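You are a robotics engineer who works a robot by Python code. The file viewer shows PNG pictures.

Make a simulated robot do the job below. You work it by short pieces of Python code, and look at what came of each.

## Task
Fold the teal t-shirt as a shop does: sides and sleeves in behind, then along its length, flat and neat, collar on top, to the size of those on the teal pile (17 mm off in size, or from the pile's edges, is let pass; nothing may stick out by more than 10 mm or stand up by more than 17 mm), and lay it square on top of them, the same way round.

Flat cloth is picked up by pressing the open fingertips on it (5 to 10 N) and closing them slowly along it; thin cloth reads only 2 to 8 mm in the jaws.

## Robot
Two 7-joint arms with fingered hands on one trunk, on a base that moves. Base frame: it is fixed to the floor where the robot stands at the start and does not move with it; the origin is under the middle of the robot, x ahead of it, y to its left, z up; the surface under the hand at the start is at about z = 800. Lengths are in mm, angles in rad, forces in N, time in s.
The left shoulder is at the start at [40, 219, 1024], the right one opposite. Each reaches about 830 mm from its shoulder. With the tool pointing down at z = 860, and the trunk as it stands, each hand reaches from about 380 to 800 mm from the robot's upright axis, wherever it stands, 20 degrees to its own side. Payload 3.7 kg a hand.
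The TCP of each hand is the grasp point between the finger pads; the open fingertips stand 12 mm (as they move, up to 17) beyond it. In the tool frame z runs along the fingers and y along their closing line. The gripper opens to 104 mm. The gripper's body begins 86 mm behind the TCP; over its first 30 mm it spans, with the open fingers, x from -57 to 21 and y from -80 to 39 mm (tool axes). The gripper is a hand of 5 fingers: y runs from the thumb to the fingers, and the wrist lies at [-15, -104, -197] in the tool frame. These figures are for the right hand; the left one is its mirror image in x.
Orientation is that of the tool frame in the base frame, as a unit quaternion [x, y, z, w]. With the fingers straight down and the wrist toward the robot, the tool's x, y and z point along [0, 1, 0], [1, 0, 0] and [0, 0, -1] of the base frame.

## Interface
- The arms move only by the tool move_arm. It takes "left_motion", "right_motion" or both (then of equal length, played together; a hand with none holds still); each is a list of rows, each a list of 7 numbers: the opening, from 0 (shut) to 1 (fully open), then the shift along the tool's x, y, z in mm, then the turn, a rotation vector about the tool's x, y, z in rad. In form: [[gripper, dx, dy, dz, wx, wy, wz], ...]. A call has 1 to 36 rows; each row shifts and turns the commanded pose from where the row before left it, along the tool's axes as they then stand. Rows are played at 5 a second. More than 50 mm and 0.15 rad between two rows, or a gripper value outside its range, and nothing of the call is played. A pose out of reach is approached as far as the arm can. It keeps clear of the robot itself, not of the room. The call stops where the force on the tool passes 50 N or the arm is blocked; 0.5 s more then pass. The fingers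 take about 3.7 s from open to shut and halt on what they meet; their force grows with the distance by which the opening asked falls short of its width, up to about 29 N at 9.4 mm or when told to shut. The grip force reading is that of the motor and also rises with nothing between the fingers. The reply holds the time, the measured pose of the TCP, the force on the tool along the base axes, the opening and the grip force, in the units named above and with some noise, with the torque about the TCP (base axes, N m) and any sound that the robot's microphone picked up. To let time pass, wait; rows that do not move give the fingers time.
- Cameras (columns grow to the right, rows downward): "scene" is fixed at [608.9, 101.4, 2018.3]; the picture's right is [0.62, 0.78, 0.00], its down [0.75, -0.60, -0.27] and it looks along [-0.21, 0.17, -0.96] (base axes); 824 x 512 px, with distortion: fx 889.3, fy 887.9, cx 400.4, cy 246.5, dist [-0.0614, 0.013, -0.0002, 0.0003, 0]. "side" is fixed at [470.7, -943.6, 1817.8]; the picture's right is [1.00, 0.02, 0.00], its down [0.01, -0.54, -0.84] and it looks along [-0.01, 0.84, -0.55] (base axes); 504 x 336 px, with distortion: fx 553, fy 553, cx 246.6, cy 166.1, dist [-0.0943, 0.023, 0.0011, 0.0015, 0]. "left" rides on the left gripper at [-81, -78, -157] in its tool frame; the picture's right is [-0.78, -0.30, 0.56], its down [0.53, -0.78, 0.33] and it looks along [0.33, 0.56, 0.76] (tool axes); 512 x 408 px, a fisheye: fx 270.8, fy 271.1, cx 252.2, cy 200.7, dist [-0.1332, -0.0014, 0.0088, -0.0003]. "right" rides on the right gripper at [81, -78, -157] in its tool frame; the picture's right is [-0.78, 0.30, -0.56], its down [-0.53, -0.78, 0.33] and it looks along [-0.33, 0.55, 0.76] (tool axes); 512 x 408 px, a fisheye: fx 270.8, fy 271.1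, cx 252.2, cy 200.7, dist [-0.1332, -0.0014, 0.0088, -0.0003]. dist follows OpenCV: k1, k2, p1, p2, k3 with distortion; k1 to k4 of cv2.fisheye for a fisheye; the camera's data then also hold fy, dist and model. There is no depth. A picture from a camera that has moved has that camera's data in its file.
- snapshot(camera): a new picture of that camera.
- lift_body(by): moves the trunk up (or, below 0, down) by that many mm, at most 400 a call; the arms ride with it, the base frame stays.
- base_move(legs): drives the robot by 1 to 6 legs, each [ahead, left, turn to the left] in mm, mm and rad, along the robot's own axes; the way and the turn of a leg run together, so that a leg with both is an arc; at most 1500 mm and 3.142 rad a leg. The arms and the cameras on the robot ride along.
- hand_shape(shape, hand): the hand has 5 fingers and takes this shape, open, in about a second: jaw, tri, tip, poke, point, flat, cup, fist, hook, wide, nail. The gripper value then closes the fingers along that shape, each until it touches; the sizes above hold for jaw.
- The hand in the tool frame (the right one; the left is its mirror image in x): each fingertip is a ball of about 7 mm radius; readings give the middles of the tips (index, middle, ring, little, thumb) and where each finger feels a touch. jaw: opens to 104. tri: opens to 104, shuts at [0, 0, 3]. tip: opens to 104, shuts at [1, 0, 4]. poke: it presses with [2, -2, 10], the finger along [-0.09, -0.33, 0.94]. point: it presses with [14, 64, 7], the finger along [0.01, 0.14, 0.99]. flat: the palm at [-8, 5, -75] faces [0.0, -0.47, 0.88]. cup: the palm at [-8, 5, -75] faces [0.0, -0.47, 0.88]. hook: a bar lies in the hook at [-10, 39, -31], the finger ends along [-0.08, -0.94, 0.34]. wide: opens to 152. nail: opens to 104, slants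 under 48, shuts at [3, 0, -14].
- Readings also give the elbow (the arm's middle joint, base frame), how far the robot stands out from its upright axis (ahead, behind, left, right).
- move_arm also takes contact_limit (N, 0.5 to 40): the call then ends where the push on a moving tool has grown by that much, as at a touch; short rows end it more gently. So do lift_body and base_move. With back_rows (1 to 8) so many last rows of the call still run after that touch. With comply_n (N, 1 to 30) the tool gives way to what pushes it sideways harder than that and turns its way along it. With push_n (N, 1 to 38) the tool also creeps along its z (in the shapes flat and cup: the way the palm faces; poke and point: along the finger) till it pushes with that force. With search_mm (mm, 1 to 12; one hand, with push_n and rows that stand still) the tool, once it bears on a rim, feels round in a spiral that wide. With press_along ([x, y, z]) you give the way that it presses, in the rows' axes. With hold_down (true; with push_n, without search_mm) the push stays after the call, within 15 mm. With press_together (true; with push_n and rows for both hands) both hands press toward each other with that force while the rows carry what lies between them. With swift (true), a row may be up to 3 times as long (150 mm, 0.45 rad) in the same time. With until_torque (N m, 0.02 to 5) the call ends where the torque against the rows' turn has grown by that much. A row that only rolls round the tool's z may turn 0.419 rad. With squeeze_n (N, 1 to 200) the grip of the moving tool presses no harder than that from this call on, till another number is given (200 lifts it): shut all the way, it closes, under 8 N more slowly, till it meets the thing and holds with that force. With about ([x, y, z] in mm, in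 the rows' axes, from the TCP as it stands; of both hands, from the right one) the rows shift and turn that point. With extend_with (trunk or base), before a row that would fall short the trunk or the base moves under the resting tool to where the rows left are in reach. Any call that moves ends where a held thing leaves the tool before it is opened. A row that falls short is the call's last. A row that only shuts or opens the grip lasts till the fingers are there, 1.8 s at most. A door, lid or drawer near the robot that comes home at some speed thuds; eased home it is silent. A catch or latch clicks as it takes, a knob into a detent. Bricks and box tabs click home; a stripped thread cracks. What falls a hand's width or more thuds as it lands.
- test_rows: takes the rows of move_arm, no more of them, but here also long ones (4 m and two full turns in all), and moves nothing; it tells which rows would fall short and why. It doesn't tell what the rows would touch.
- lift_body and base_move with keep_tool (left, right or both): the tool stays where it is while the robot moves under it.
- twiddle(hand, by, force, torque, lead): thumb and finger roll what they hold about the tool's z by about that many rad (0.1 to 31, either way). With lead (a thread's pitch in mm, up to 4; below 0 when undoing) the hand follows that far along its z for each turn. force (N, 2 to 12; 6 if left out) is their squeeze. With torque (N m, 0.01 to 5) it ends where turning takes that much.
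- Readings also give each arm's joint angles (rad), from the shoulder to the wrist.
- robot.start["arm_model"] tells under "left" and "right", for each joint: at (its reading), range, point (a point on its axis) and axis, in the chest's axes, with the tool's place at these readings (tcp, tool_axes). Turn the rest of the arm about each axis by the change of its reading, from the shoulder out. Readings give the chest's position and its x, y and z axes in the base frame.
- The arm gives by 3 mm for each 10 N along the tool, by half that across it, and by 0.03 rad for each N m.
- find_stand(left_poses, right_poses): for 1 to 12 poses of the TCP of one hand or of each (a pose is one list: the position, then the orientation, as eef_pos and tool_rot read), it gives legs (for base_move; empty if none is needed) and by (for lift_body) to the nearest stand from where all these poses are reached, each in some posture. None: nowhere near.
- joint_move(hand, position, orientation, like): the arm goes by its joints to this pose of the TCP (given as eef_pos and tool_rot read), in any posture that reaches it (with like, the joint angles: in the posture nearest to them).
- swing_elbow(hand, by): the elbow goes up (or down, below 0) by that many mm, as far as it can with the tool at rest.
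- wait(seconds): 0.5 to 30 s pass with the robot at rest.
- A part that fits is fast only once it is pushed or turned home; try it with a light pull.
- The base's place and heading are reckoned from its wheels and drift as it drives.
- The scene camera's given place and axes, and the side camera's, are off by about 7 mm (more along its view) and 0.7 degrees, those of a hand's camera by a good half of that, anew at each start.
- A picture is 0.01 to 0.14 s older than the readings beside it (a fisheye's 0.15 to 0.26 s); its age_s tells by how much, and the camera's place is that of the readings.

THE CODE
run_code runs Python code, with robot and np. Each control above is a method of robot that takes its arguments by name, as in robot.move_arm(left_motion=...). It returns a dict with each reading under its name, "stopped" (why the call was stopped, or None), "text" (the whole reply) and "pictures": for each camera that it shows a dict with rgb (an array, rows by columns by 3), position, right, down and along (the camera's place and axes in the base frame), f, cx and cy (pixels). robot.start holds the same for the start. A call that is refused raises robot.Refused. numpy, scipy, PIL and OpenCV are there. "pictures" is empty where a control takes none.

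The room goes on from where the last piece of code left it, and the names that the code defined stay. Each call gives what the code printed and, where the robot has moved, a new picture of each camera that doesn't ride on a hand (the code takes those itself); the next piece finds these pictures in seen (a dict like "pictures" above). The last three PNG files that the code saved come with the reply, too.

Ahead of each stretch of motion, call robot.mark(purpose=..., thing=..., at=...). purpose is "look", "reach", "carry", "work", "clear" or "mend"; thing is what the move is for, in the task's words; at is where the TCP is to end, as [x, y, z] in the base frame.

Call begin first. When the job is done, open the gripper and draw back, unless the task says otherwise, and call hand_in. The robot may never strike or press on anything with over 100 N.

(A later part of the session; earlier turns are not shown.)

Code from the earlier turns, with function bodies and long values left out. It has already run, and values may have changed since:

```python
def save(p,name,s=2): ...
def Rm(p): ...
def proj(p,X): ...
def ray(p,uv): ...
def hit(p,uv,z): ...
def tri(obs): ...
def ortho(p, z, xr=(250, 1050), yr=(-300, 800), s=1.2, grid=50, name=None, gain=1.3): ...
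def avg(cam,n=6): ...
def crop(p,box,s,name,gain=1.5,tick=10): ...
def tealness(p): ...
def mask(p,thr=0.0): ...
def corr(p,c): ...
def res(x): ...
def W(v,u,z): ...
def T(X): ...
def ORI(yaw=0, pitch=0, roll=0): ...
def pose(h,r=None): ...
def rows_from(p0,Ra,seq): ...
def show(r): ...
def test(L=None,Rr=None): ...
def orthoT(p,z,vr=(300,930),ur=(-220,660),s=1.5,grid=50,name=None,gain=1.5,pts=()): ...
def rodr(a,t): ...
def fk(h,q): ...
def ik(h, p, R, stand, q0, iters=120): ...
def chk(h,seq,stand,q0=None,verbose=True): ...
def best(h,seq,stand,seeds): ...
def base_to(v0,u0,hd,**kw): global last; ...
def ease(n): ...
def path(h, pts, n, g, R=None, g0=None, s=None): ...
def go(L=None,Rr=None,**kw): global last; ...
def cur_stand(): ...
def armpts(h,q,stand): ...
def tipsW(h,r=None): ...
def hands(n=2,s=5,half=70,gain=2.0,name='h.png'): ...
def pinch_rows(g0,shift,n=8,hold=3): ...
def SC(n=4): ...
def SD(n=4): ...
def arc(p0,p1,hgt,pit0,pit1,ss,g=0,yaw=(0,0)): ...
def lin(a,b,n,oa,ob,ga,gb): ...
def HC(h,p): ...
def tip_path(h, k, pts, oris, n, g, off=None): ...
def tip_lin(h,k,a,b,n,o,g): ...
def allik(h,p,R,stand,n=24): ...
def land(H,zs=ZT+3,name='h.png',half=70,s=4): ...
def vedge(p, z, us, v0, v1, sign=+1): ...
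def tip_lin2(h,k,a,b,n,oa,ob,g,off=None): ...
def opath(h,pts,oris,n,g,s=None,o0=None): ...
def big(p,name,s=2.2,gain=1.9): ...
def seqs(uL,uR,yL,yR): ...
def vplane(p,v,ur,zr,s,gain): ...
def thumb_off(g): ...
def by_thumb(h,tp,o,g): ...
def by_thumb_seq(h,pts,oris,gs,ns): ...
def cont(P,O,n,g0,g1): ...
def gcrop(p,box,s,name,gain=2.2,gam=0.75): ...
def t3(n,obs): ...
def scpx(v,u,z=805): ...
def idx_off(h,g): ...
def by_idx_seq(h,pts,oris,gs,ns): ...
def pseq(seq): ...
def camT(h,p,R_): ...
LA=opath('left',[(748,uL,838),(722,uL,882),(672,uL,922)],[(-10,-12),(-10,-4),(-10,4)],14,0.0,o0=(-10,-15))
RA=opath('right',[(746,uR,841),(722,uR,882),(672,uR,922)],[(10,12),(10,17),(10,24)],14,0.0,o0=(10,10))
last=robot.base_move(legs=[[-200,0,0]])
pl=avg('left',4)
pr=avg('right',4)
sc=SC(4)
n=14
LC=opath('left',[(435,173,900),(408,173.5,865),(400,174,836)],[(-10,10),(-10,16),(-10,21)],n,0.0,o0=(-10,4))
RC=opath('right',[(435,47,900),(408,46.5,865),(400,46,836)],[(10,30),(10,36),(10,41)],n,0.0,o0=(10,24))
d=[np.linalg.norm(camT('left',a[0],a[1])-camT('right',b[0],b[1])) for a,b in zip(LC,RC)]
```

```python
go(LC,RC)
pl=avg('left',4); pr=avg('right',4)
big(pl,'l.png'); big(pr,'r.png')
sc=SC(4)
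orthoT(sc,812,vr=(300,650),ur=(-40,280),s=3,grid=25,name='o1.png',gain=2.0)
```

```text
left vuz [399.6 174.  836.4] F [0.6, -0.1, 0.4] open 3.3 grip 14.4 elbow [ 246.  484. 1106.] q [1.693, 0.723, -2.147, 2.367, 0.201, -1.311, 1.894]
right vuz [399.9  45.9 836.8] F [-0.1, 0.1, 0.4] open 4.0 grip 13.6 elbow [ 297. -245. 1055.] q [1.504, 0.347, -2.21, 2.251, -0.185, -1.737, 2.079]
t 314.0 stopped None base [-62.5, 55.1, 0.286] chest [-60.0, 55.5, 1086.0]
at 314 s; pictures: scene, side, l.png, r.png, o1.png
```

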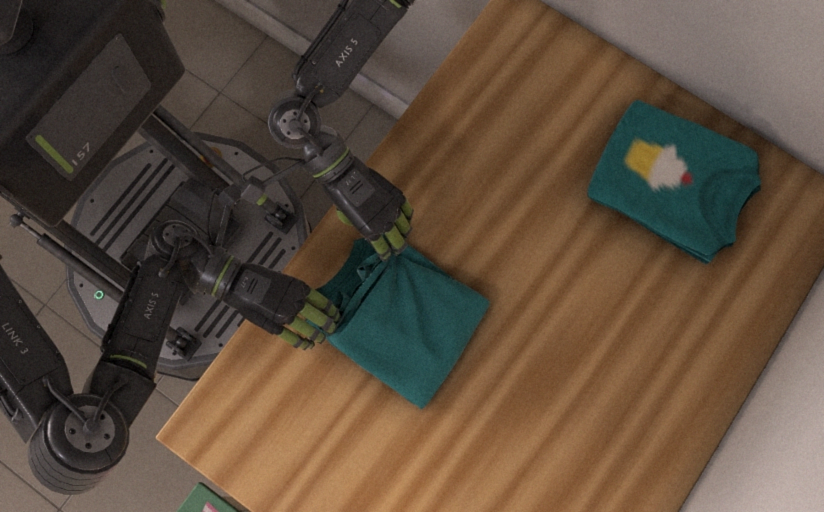

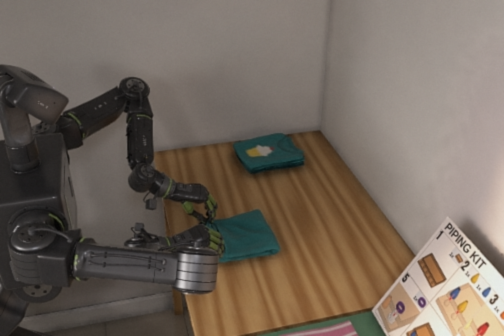

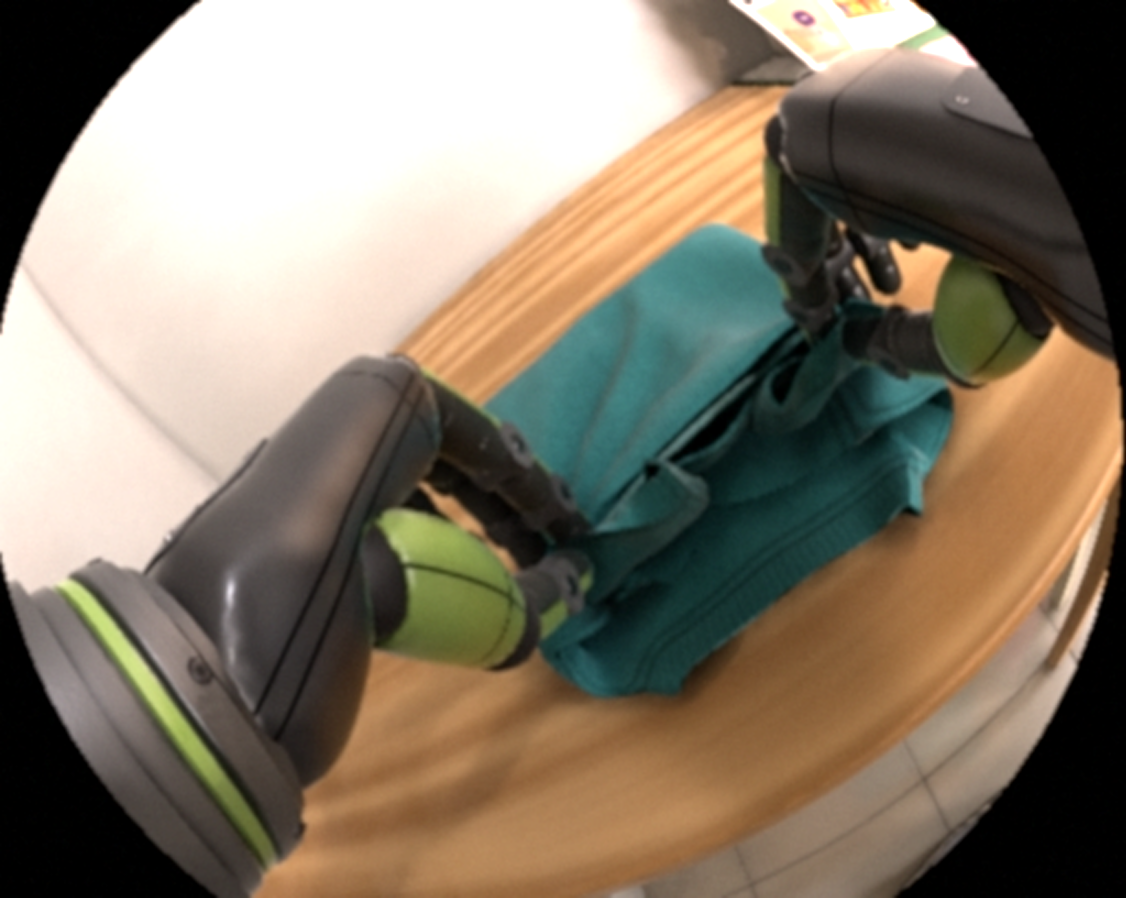

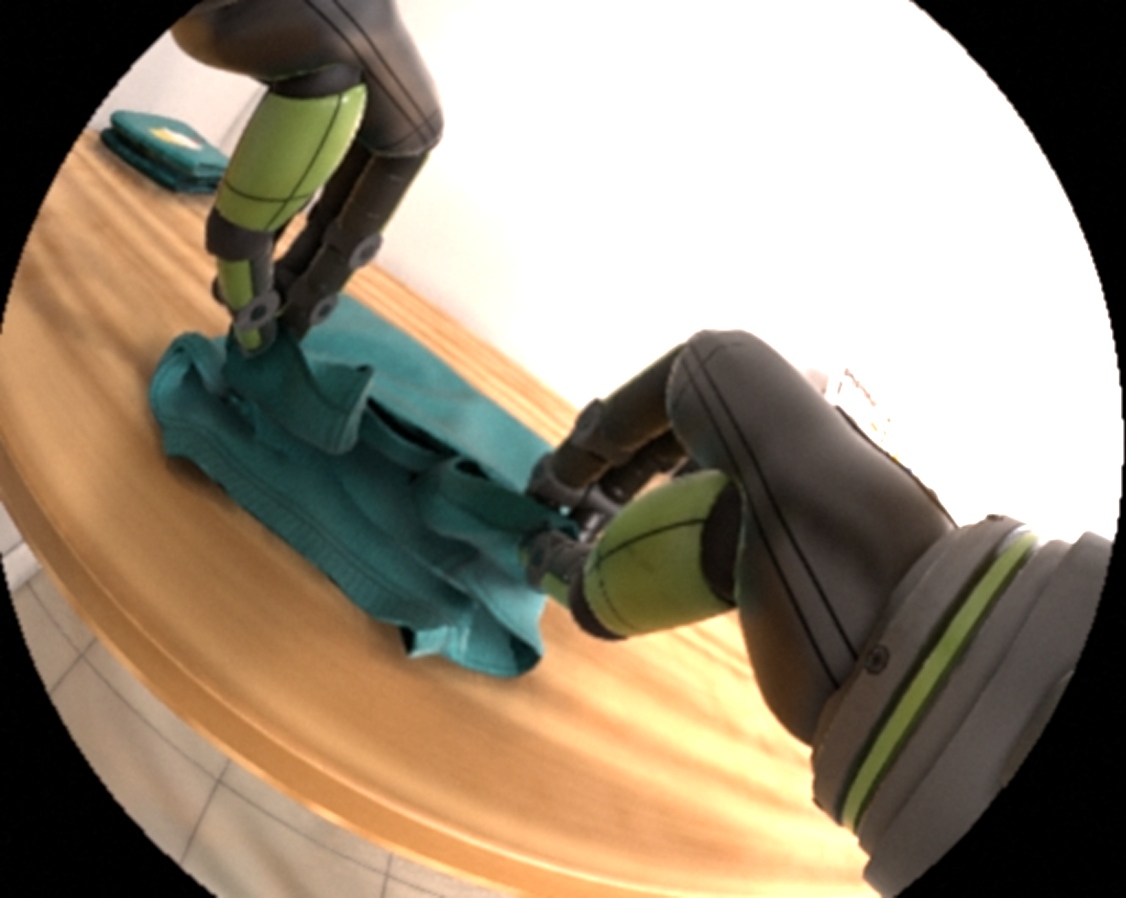

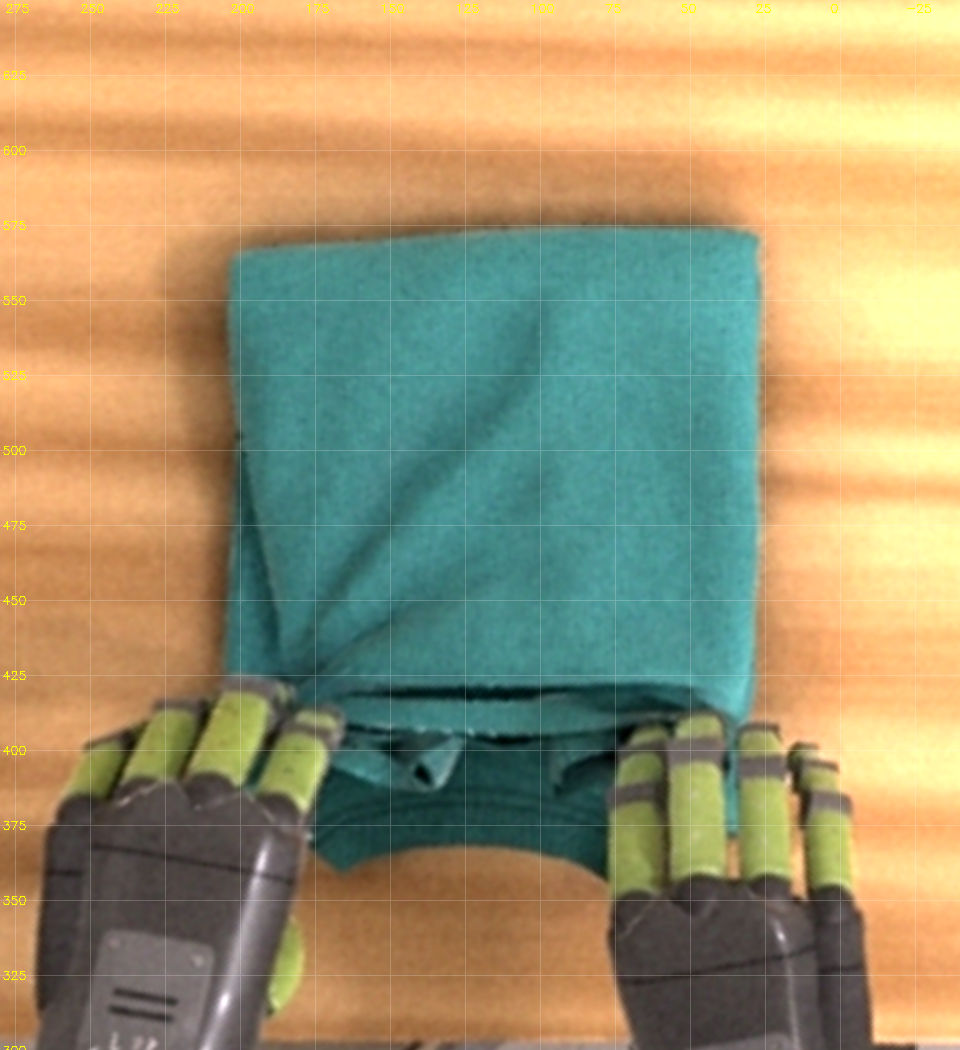

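```python
iR=T(tipsW('right')[0]); iL=T(tipsW('left')[0]); print(iR,iL)
pR=T(pose('right')[0]+pose('right')[1].apply(idx_off('right',0))); pL=T(pose('left')[0]+pose('left')[1].apply(idx_off('left',0))); print(pR,pL)
Rs=by_idx_seq('right',[pR,(pR[0]-5,pR[1]-1,830),(pR[0]-6,pR[1]-1,831),(374,pR[1]-1,832),(362,pR[1]-3,868)],[(10,41),(10,28),(10,12),(10,10),(10,10)],[0,0,0.16,0.18,0.2],[3,4,4,3])
Ls=by_idx_seq('left',[pL,(pL[0]+4,pL[1]+3,830),(pL[0]+4,pL[1]+3,831),(380,pL[1]+3,833),(368,pL[1]+5,868)],[(-10,21),(-10,8),(-10,-8),(-10,-10),(-10,-10)],[0,0,0.16,0.18,0.2],[3,4,4,3])
for a,b in zip(Ls,Rs):
    tl=T(a[0]+a[1].apply(thumb_off(a[2]))); tr=T(b[0]+b[1].apply(thumb_off(b[2])))
    print(np.round(T(a[0])),np.round(T(b[0])),'thumbs',np.round(tl),np.round(tr),round(np.linalg.norm(camT('left',a[0],a[1])-camT('right',b[0],b[1]))))
test(Ls,Rs)
chk('left',Ls[::3],cur_stand()); chk('right',Rs[::3],cur_stand())
```

```text
[407.62163815  53.66972274 839.55968563] [409.17725797 167.60679953 835.93508547]
[406.48589558  53.16121377 838.51015838] [406.30881956 166.69256755 835.34666299]
[401. 175. 835.] [398.  46. 835.] thumbs [394. 176. 831.] [393.  45. 828.] 65
[402. 176. 834.] [396.  45. 832.] thumbs [395. 177. 830.] [391.  44. 826.] 68
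[404. 177. 833.] [395.  45. 830.] thumbs [397. 178. 829.] [389.  44. 824.] 71
[402. 177. 833.] [393.  45. 830.] thumbs [392. 179. 830.] [385.  43. 824.] 71
[400. 178. 834.] [390.  44. 830.] thumbs [388. 180. 832.] [380.  42. 824.] 71
[399. 178. 835.] [388.  44. 831.] thumbs [384. 180. 834.] [375.  42. 824.] 72
[397. 178. 837.] [386.  44. 832.] thumbs [381. 181. 837.] [371.  41. 826.] 72
[389. 178. 838.] [379.  43. 832.] thumbs [373. 181. 838.] [364.  41. 826.] 72
[381. 178. 838.] [372.  43. 832.] thumbs [365. 181. 838.] [356.  41. 827.] 71
[374. 178. 839.] [365.  43. 833.] thumbs [357. 181. 839.] [349.  41. 827.] 70
[366. 178. 840.] [359.  43. 833.] thumbs [349. 181. 840.] [342.  40. 827.] 70
[361. 179. 851.] [354.  43. 845.] thumbs [344. 182. 852.] [337.  40. 839.] 70
[357. 180. 863.] [350.  42. 857.] thumbs [339. 183. 864.] [333.  39. 851.] 70
[353. 180. 875.] [346.  41. 869.] thumbs [335. 184. 875.] [328.  38. 863.] 70
every row is in reach
left fingertips at the last pose, as now bent (base frame): [[297.0, 268.0, 869.0], [293.0, 283.0, 870.0], [287.0, 300.0, 874.0], [290.0, 315.0, 886.0], [284.0, 271.0, 874.0]]
right fingertips at the last pose, as now bent (base frame): [[325.0, 147.0, 865.0], [332.0, 130.0, 866.0], [335.0, 114.0, 868.0], [341.0, 100.0, 880.0], [318.0, 135.0, 867.0]]
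left [401. 175. 835.] err 0.0 0.0 elb [ 245.  484. 1116.] q [ 1.73  0.72 -2.14  2.33  0.32 -1.24  1.85]
left [402. 177. 833.] err 0.0 0.0 elb [ 246.  476. 1145.] q [ 1.84  0.69 -2.12  2.22  0.71 -1.09  1.68]
left [397. 178. 837.] err 0.0 0.0 elb [ 250.  463. 1167.] q [ 1.91  0.64 -2.12  2.1   1.09 -1.02  1.46]
left [374. 178. 839.] err 0.0 0.0 elb [ 246.  467. 1170.] q [ 1.93  0.65 -2.12  2.17  1.11 -1.05  1.49]
left [357. 180. 863.] err 0.0 0.0 elb [ 236.  473. 1184.] q [ 2.    0.68 -2.09  2.23  1.18 -1.09  1.48]
right [398.  46. 835.] err 0.0 0.0 elb [ 299. -249. 1060.] q [ 1.52  0.37 -2.17  2.26 -0.09 -1.69  2.06]
right [393.  45. 830.] err 0.0 0.0 elb [ 296. -261. 1081.] q [ 1.59  0.41 -2.07  2.27  0.21 -1.53  1.98]
right [386.  44. 832.] err 0.0 0.0 elb [ 293. -268. 1103.] q [ 1.66  0.43 -1.98  2.23  0.53 -1.4   1.87]
right [365.  43. 833.] err 0.0 0.0 elb [ 294. -265. 1104.] q [ 1.66  0.43 -1.97  2.28  0.56 -1.44  1.89]
right [350.  42. 857.] err 0.0 0.0 elb [ 292. -267. 1120.] q [ 1.71  0.43 -1.92  2.35  0.65 -1.49  1.9 ]
at 314 s; pictures: scene, side
```

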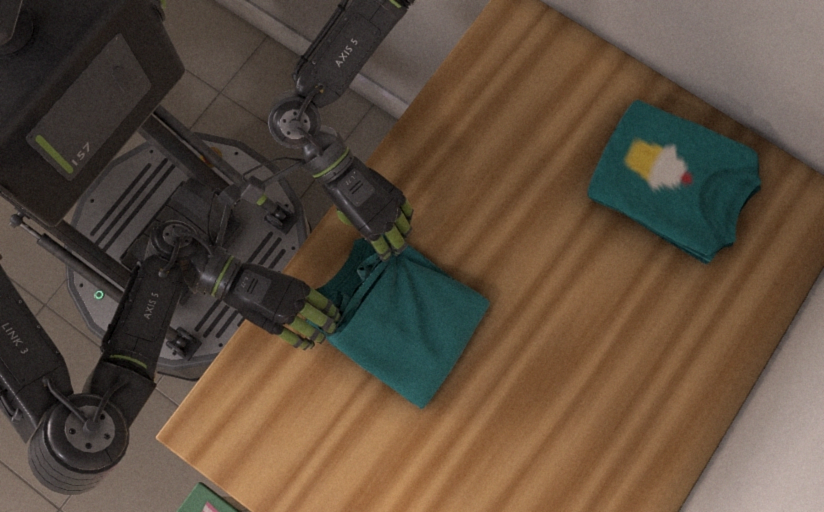

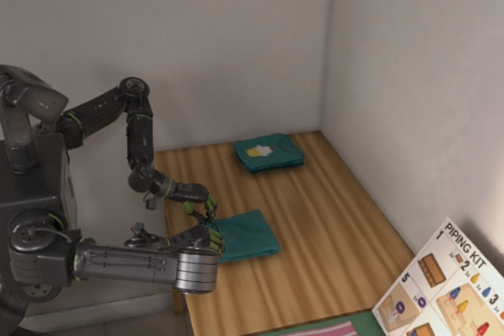

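```python
robot.mark(purpose='work',thing='teal t-shirt (lay the hem down)',at=list(map(float,W(392,110,834))))
go(Ls[:7],Rs[:7])
pl=avg('left',4); pr=avg('right',4)
big(pl,'l.png',gain=2.3); big(pr,'r.png',gain=2.3)
sc=SC(4)
orthoT(sc,812,vr=(300,650),ur=(-40,280),s=3,grid=25,name='o1.png',gain=2.0)
```

```text
left vuz [397.2 177.4 836.9] F [0.2, 0.0, 0.2] open 15.8 grip 0.0 elbow [ 251.  463. 1167.] q [1.916, 0.642, -2.119, 2.103, 1.093, -1.025, 1.466]
right vuz [386.2  43.4 830.6] F [0.3, 0.1, 0.2] open 16.5 grip 0.1 elbow [ 289. -269. 1102.] q [1.648, 0.44, -1.97, 2.229, 0.522, -1.395, 1.861]
t 316.0 stopped None base [-62.5, 55.1, 0.286] chest [-59.6, 55.6, 1086.4]
at 316 s; pictures: scene, side, l.png, r.png, o1.png
```

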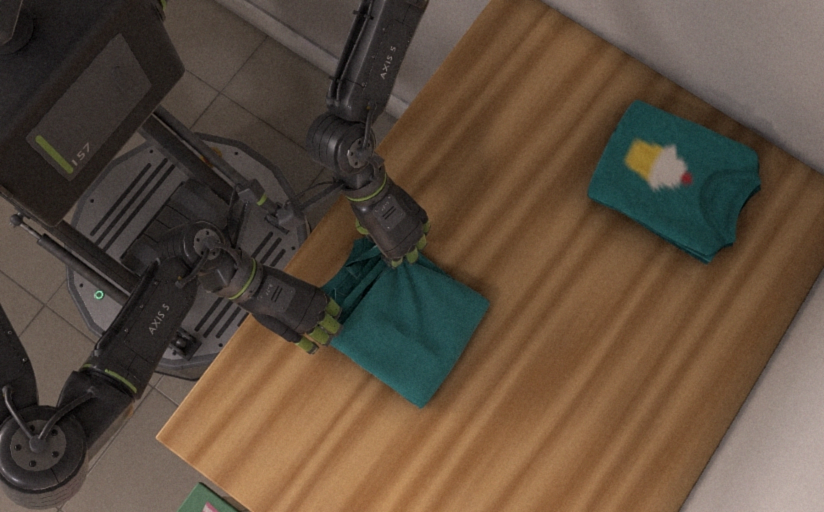

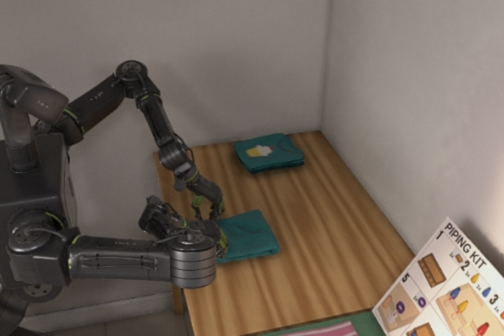

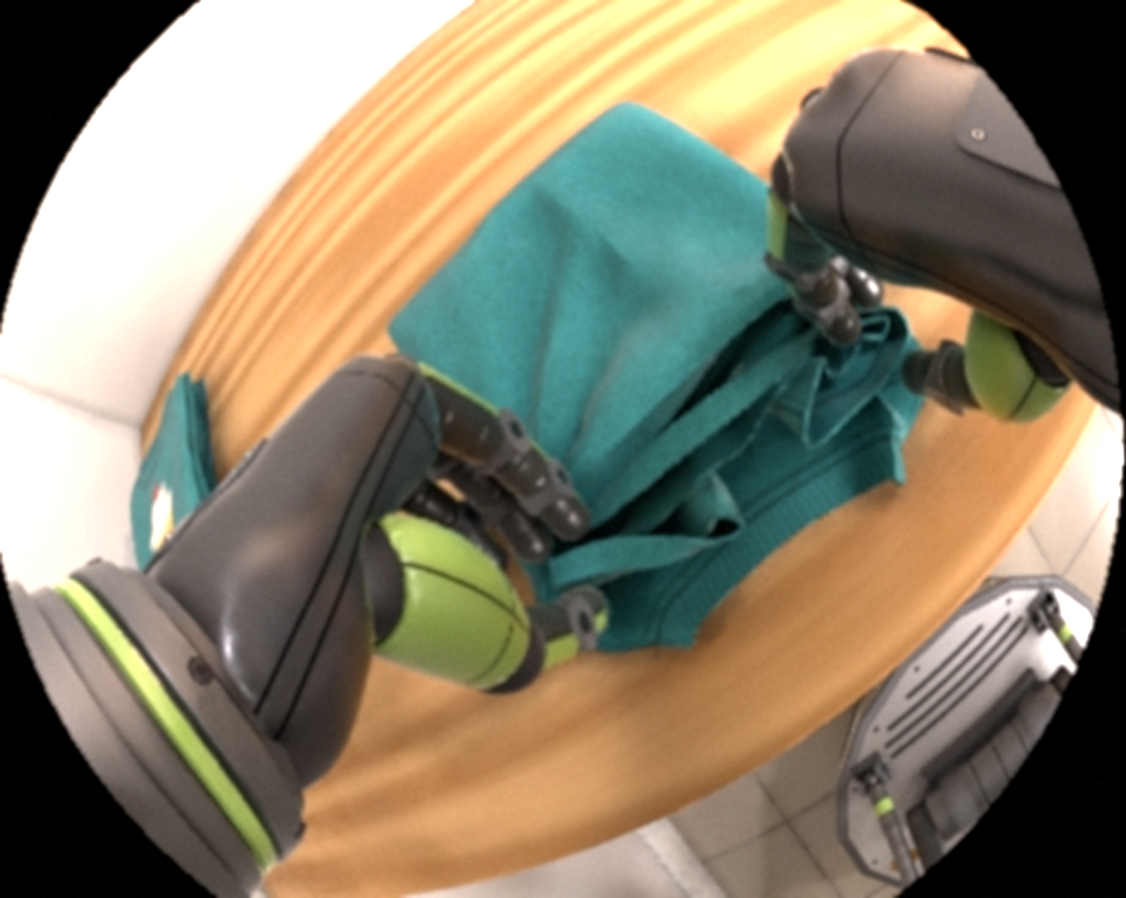

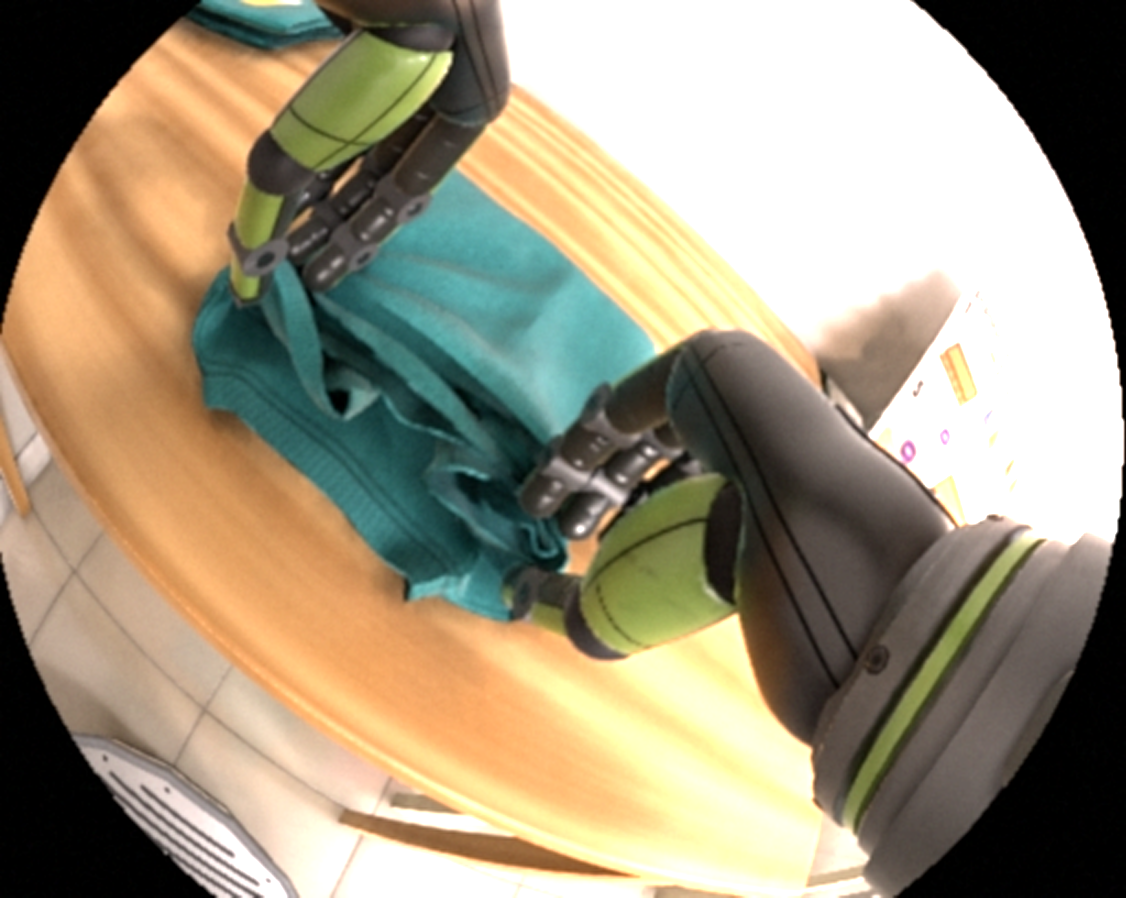

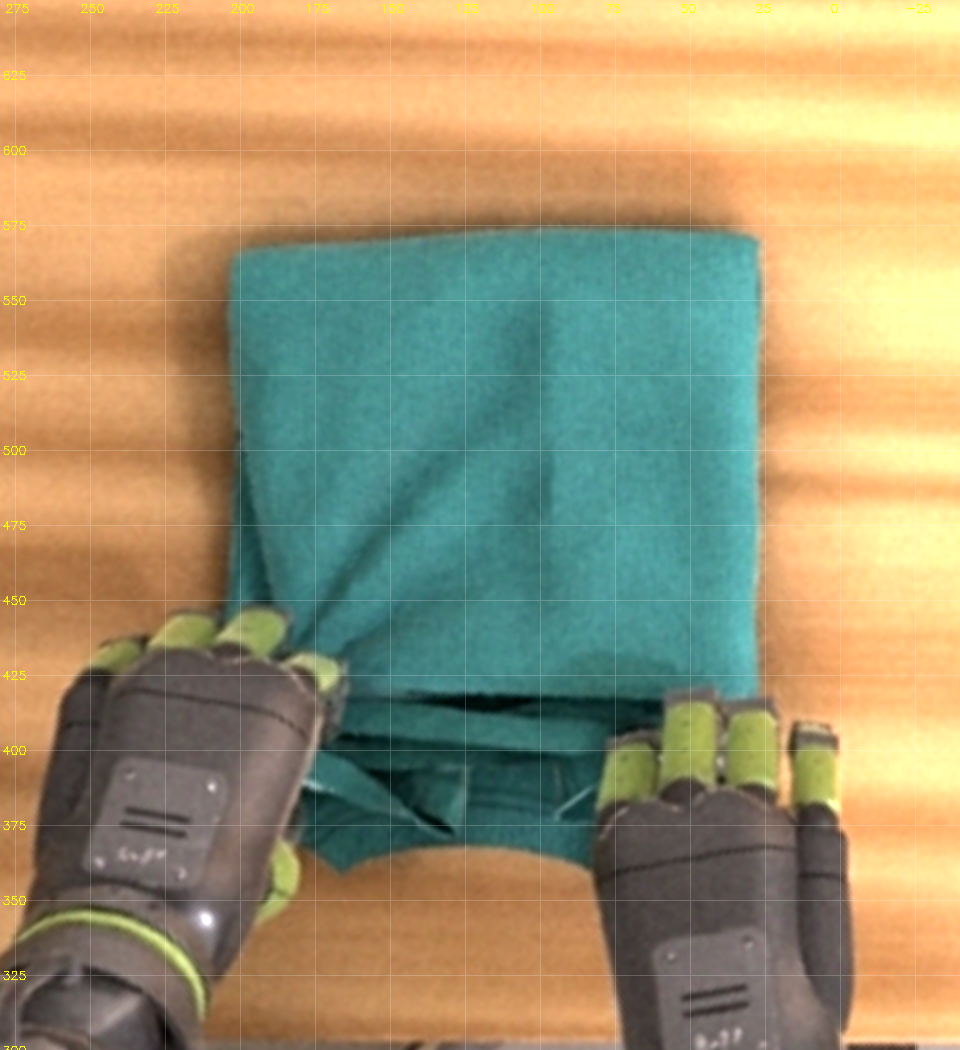

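```python
pl=avg('left',10); pr=avg('right',10)
gcrop(pl,(230,110,440,320),5,'l.png',gain=3.2,gam=0.7)
gcrop(pr,(80,90,290,300),5,'r.png',gain=3.2,gam=0.7)
sc=SC(10)
gcrop(sc,(310,230,440,360),8,'s.png',gain=3.4,gam=0.7)
```

```text
at 316 s; pictures: l.png, r.png, s.png
```

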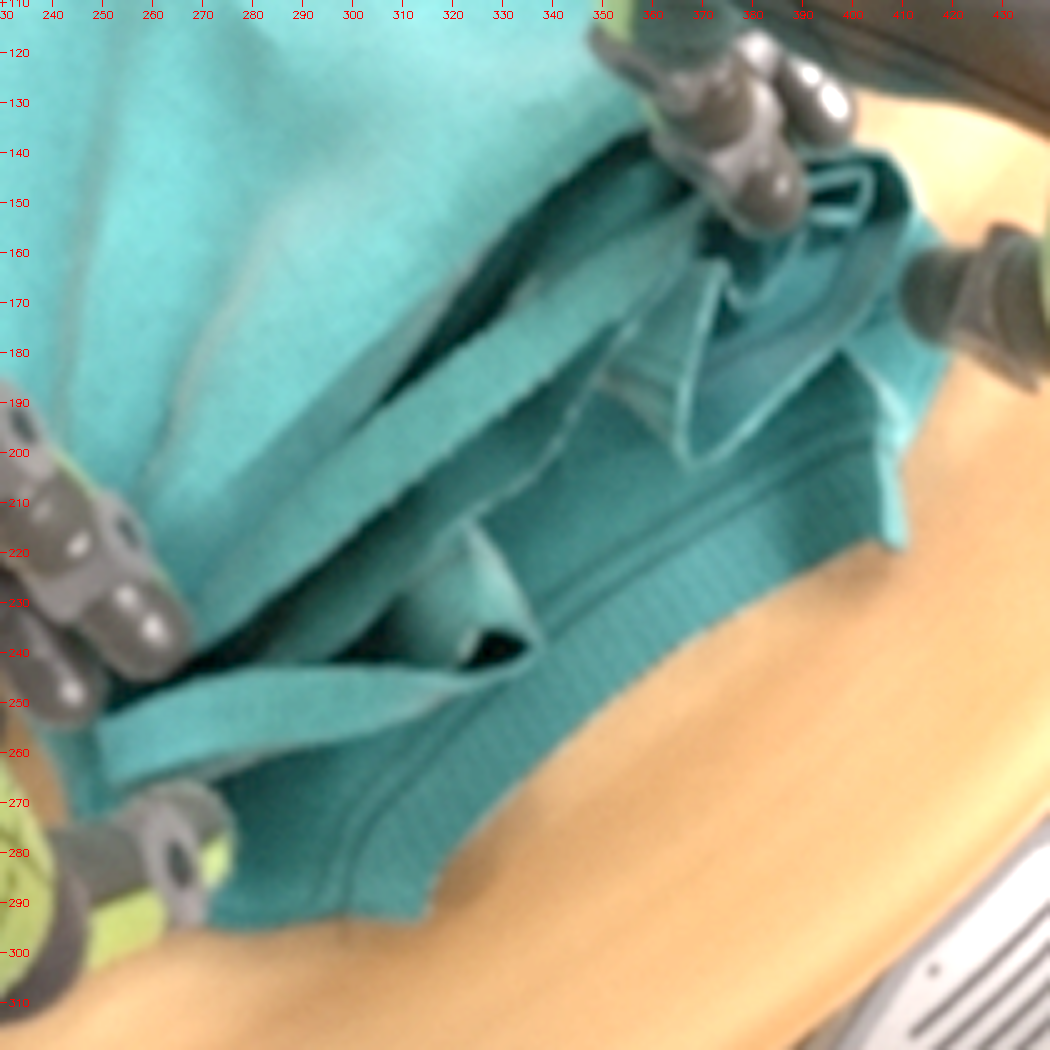

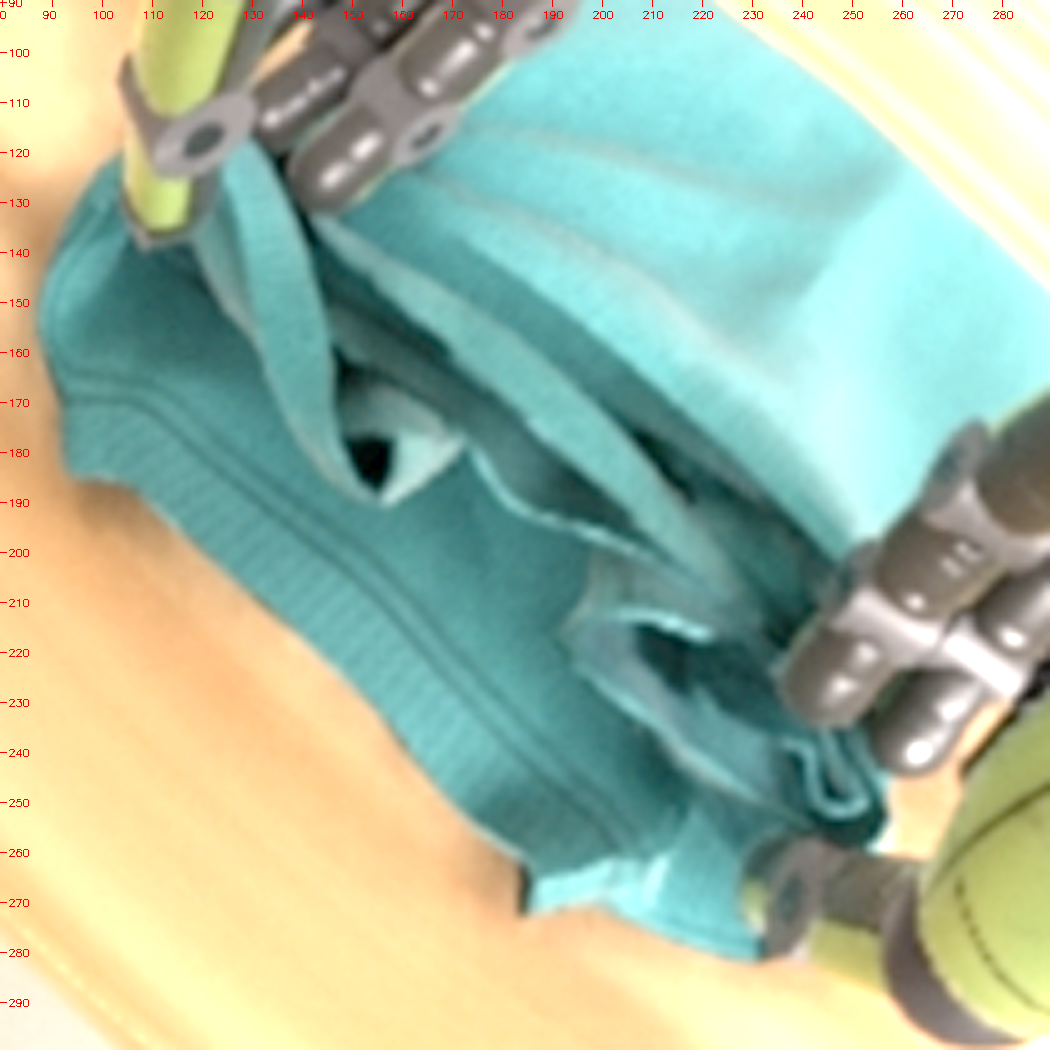

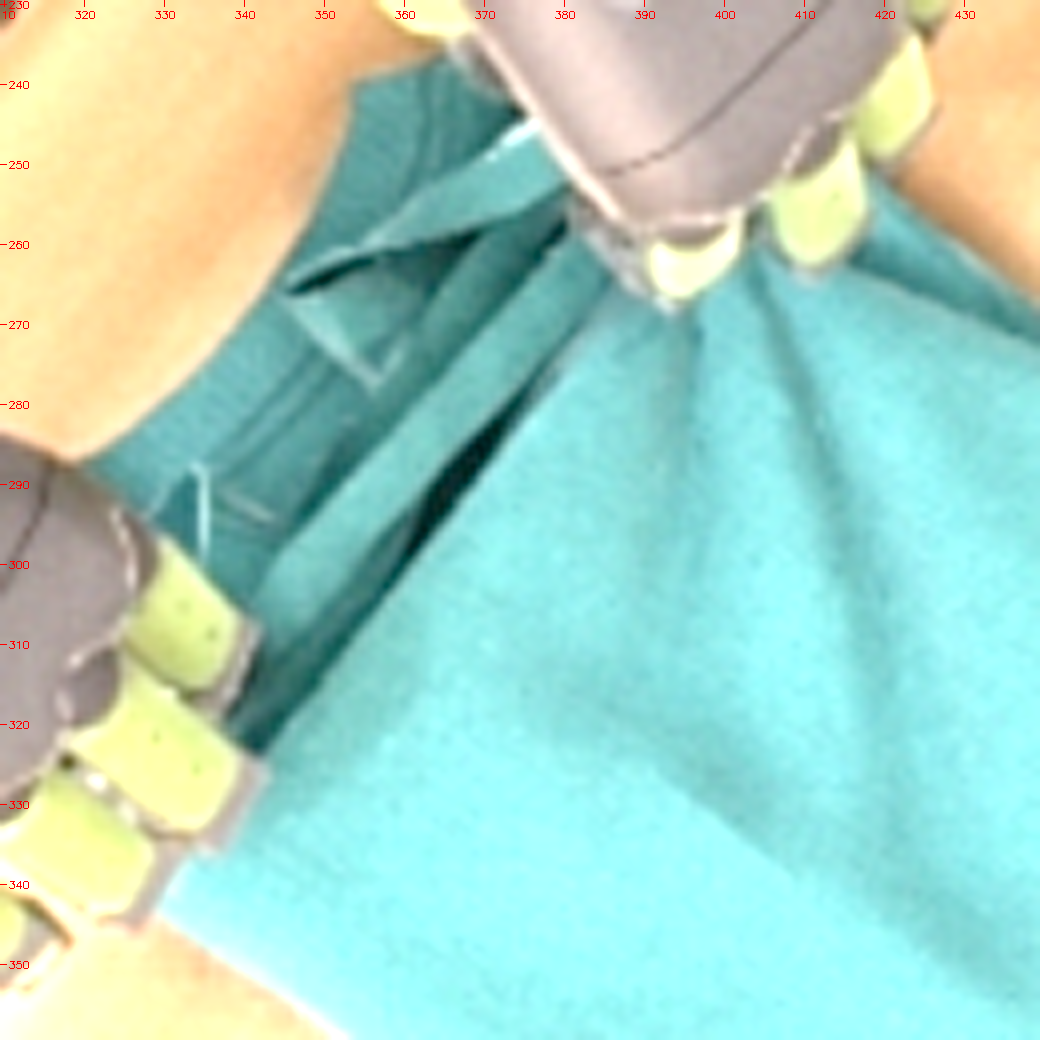

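```python
hl=HC('left',pl); hr=HC('right',pr)
t3('Lflap tip',[(hl,(337,238)),(hr,(155,190)),(sc,(345,266))])
t3('Lflap inner',[(hl,(323,213)),(hr,(172,178)),(sc,(356,278))])
t3('Rflap tip',[(hl,(367,203)),(hr,(193,217)),(sc,(334,287))])
t3('gap',[(hl,(318,173)),(hr,(213,184)),(sc,(366,290))])
t3('Lneck',[(hl,(315,293)),(hr,(94,185)),(sc,(353.5,239.5))])
t3('Lneck ls',[(hl,(315,293)),(sc,(353.5,239.5))])
t3('Lflap tip ls',[(hl,(337,238)),(sc,(345,266))])
t3('gap ls',[(hl,(318,173)),(sc,(366,290))])
import cv2
from PIL import Image
ims=[]
for z in (815,825,835):
    row=[]
    for p in (hl,hr,sc):
        im=orthoT(p,z,vr=(350,460),ur=(30,200),s=2.2,grid=20,gain=2.6)
        row.append(np.array(im))
    ims.append(np.hstack(row))
Image.fromarray(np.vstack(ims)).save('m.png')
```

```text
Lflap tip [373.1 123.2 827.2] [[1.4, -5.2], [-6.7, -5.0], [-1.9, 1.1]]
Lflap inner [394.9 119.9 822.9] [[1.8, -5.4], [-5.9, -3.8], [-1.4, 0.5]]
Rflap tip [377.4  91.5 826.2] [[1.3, -6.2], [-7.0, -4.2], [-1.9, 0.3]]
gap [415.6 103.2 830.2] [[3.1, -4.2], [-12.7, -15.4], [-6.5, 5.5]]
Lneck [356.1 164.7 802.7] [[1.8, -4.5], [-6.6, -5.6], [-1.8, 2.0]]
Lneck ls [354.9 170.  795.5] [[0.1, -0.1], [0.1, -0.0]]
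Lflap tip ls [372.9 127.1 819.8] [[-0.2, 0.1], [-0.0, 0.1]]
gap ls [417.2 110.9 828. ] [[-4.9, 2.6], [-2.2, 2.0]]
at 316 s; pictures: m.png
```

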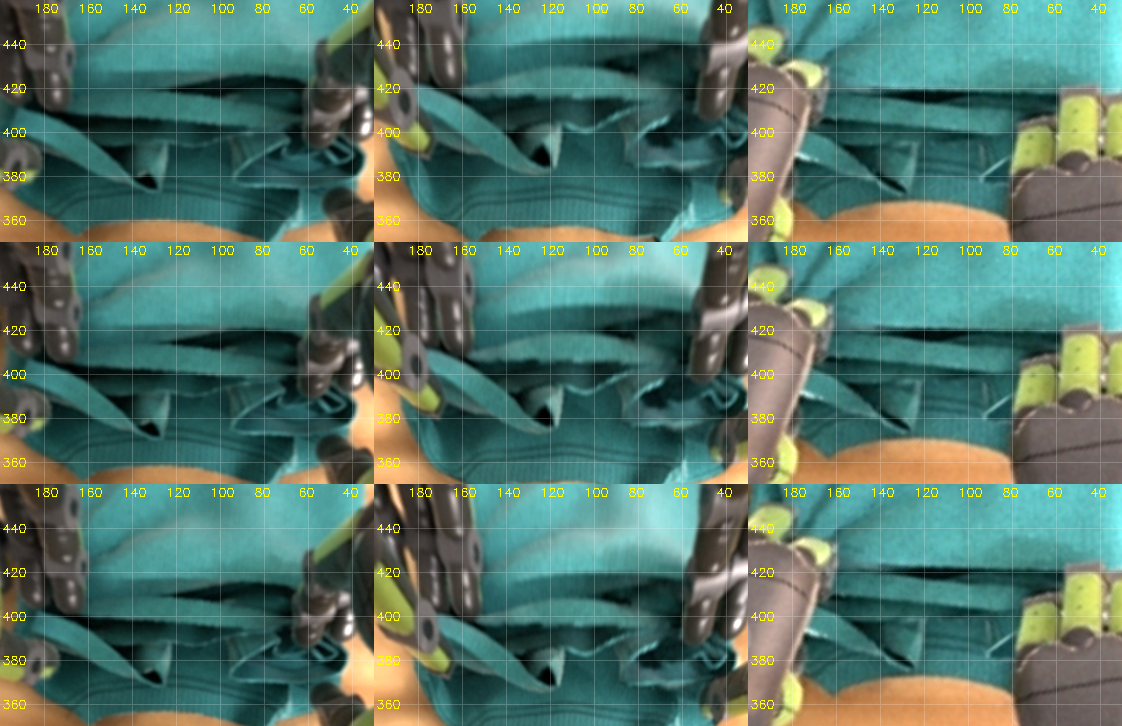

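```python
robot.mark(purpose='clear',thing='teal t-shirt (hem)',at=list(map(float,W(350,110,872))))
Rs2=by_idx_seq('right',[(400,52,831),(394,52,829),(374,52,830),(362,48,872)],[(10,12),(10,10),(10,8),(10,10)],[0.16,0.17,0.18,0.2],[1,3,4])
Ls2=by_idx_seq('left',[(410,170,831),(404,170,830),(382,170,831),(368,174,872)],[(-10,-8),(-10,-9),(-10,-11),(-10,-10)],[0.16,0.17,0.18,0.2],[1,3,4])
go(Ls2,Rs2)
pl=avg('left',8); pr=avg('right',8)
big(pl,'l.png',gain=2.3); big(pr,'r.png',gain=2.3)
sc=SC(8)
orthoT(sc,820,vr=(300,650),ur=(-40,280),s=3,grid=25,name='o1.png',gain=2.4)
```

```text
left vuz [352.6 183.  877.9] F [0.0, 0.0, 0.4] open 21.3 grip 0.0 elbow [ 230.  477. 1193.] q [2.037, 0.698, -2.075, 2.253, 1.227, -1.115, 1.475]
right vuz [345.8  39.6 873.3] F [0.3, 0.2, 0.3] open 20.0 grip 0.0 elbow [ 285. -271. 1133.] q [1.749, 0.449, -1.888, 2.375, 0.698, -1.492, 1.888]
t 318.1 stopped None base [-62.5, 55.1, 0.286] chest [-59.9, 55.5, 1086.4]
at 318 s; pictures: scene, side, l.png, r.png, o1.png
```

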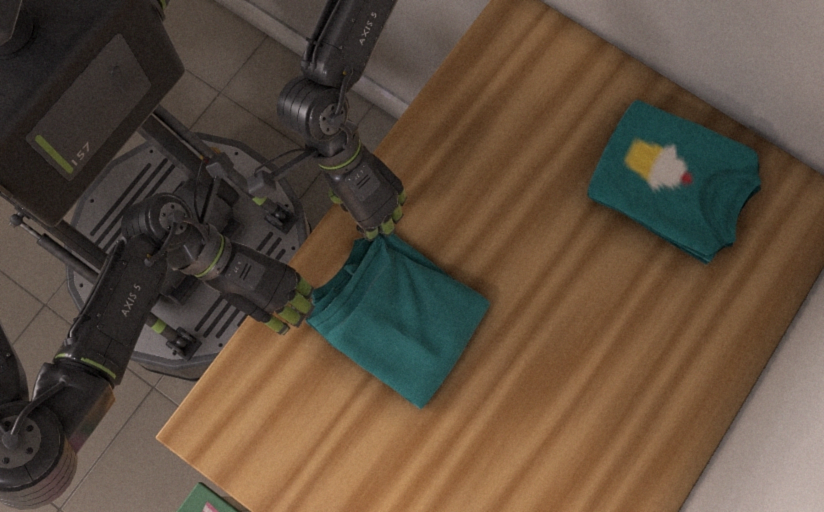

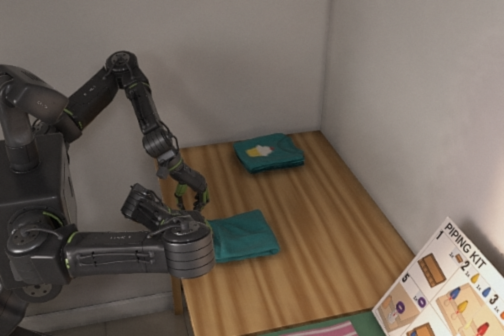

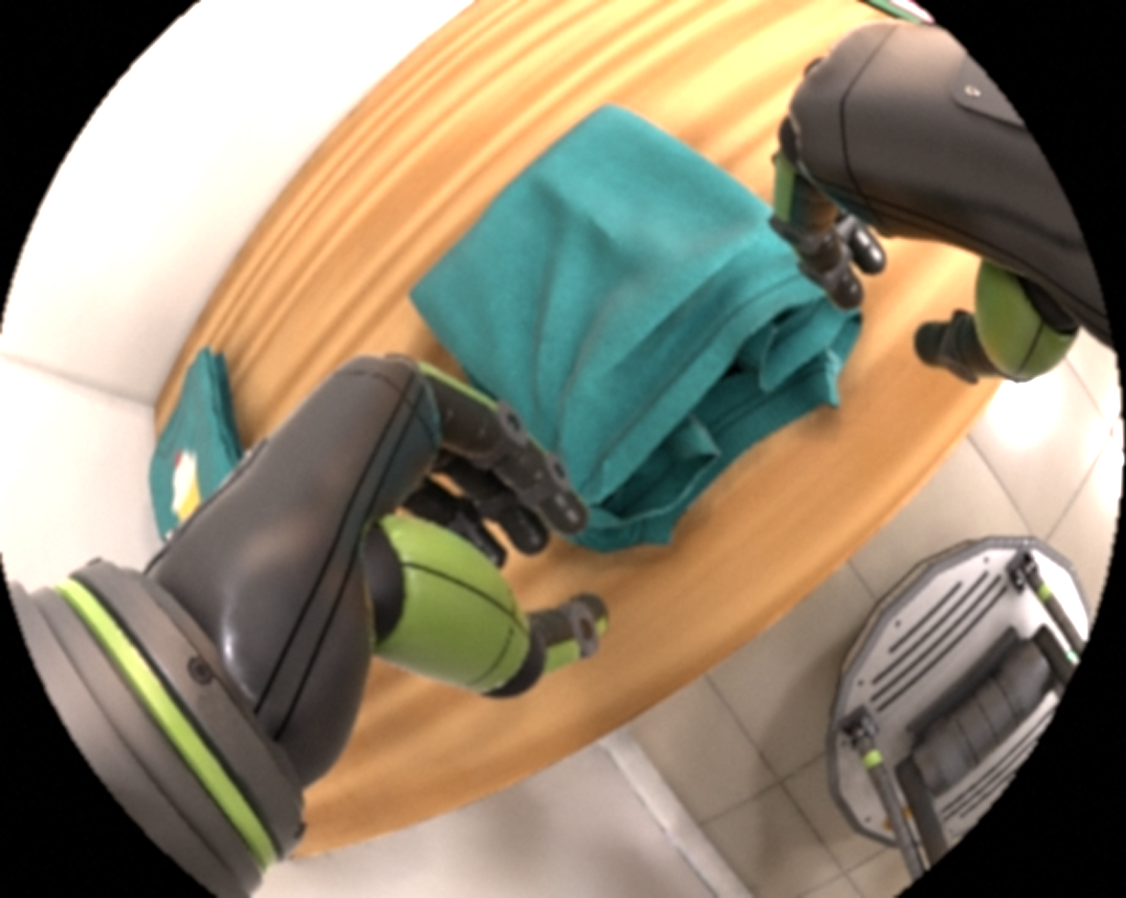

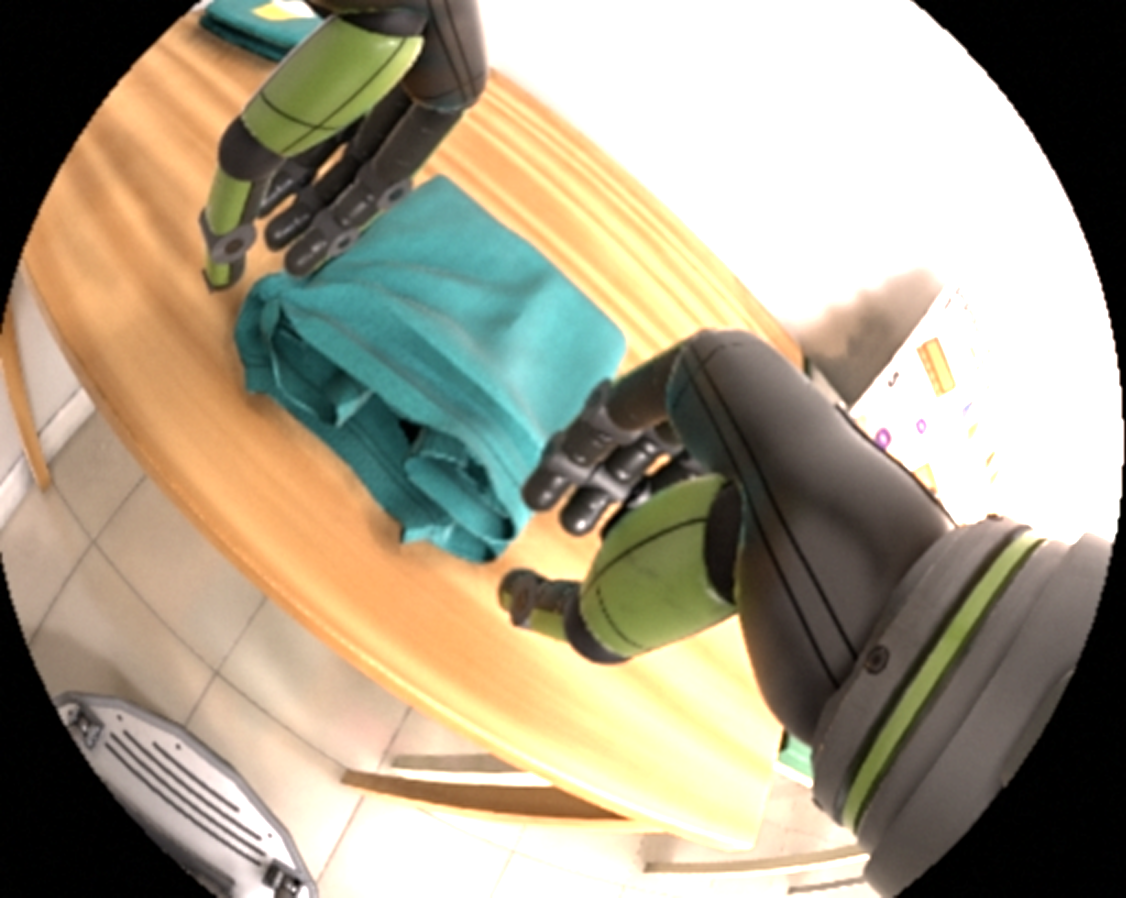

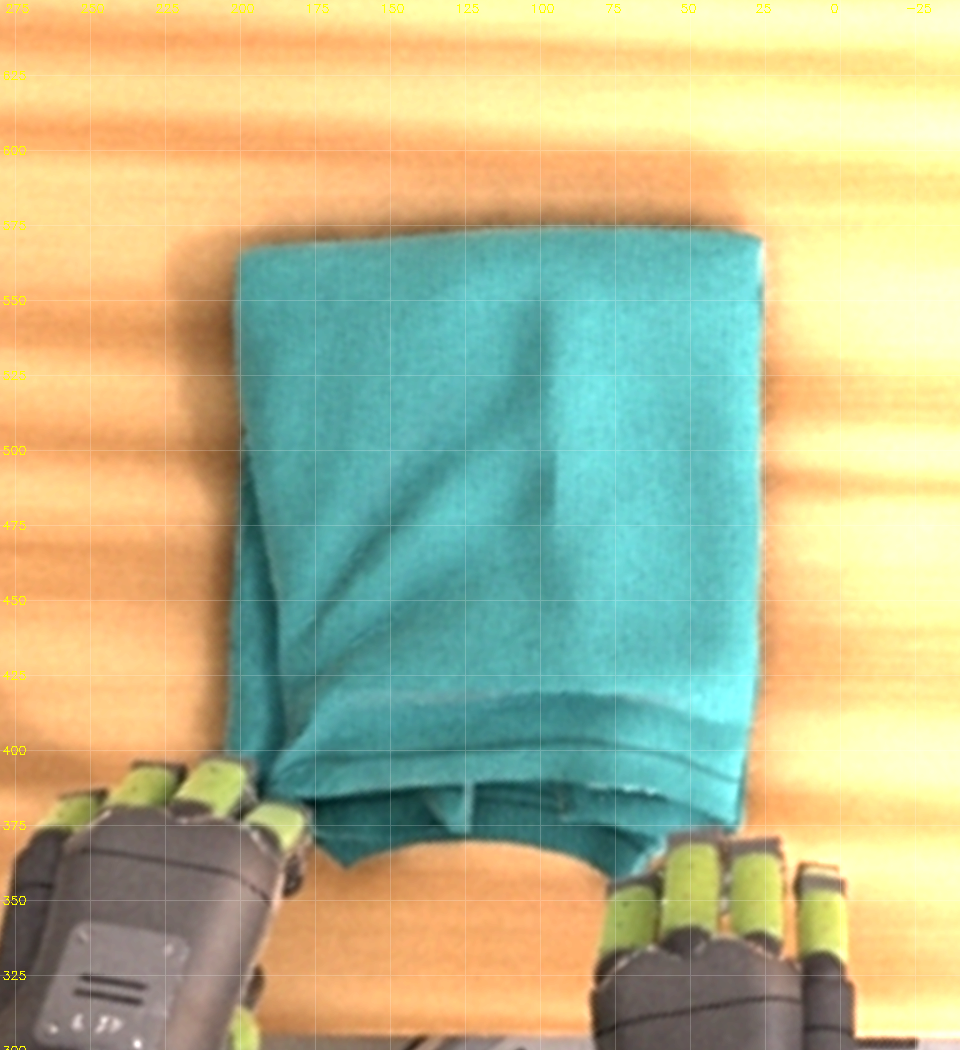

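```python
hl=HC('left',pl); hr=HC('right',pr)
ims=[]
for z in (812,822,832):
    row=[]
    for p in (hl,hr,sc):
        im=orthoT(p,z,vr=(340,470),ur=(15,215),s=2.2,grid=20,gain=2.4)
        row.append(np.array(im))
    ims.append(np.hstack(row))
Image.fromarray(np.vstack(ims)).save('m.png')
gcrop(pr,(90,70,300,280),5,'r.png',gain=2.6,gam=0.8)
sd=SD(12); gcrop(sd,(190,195,300,275),9,'d.png',gain=2.8,gam=0.8)
```

```text
at 318 s; pictures: m.png, r.png, d.png
```

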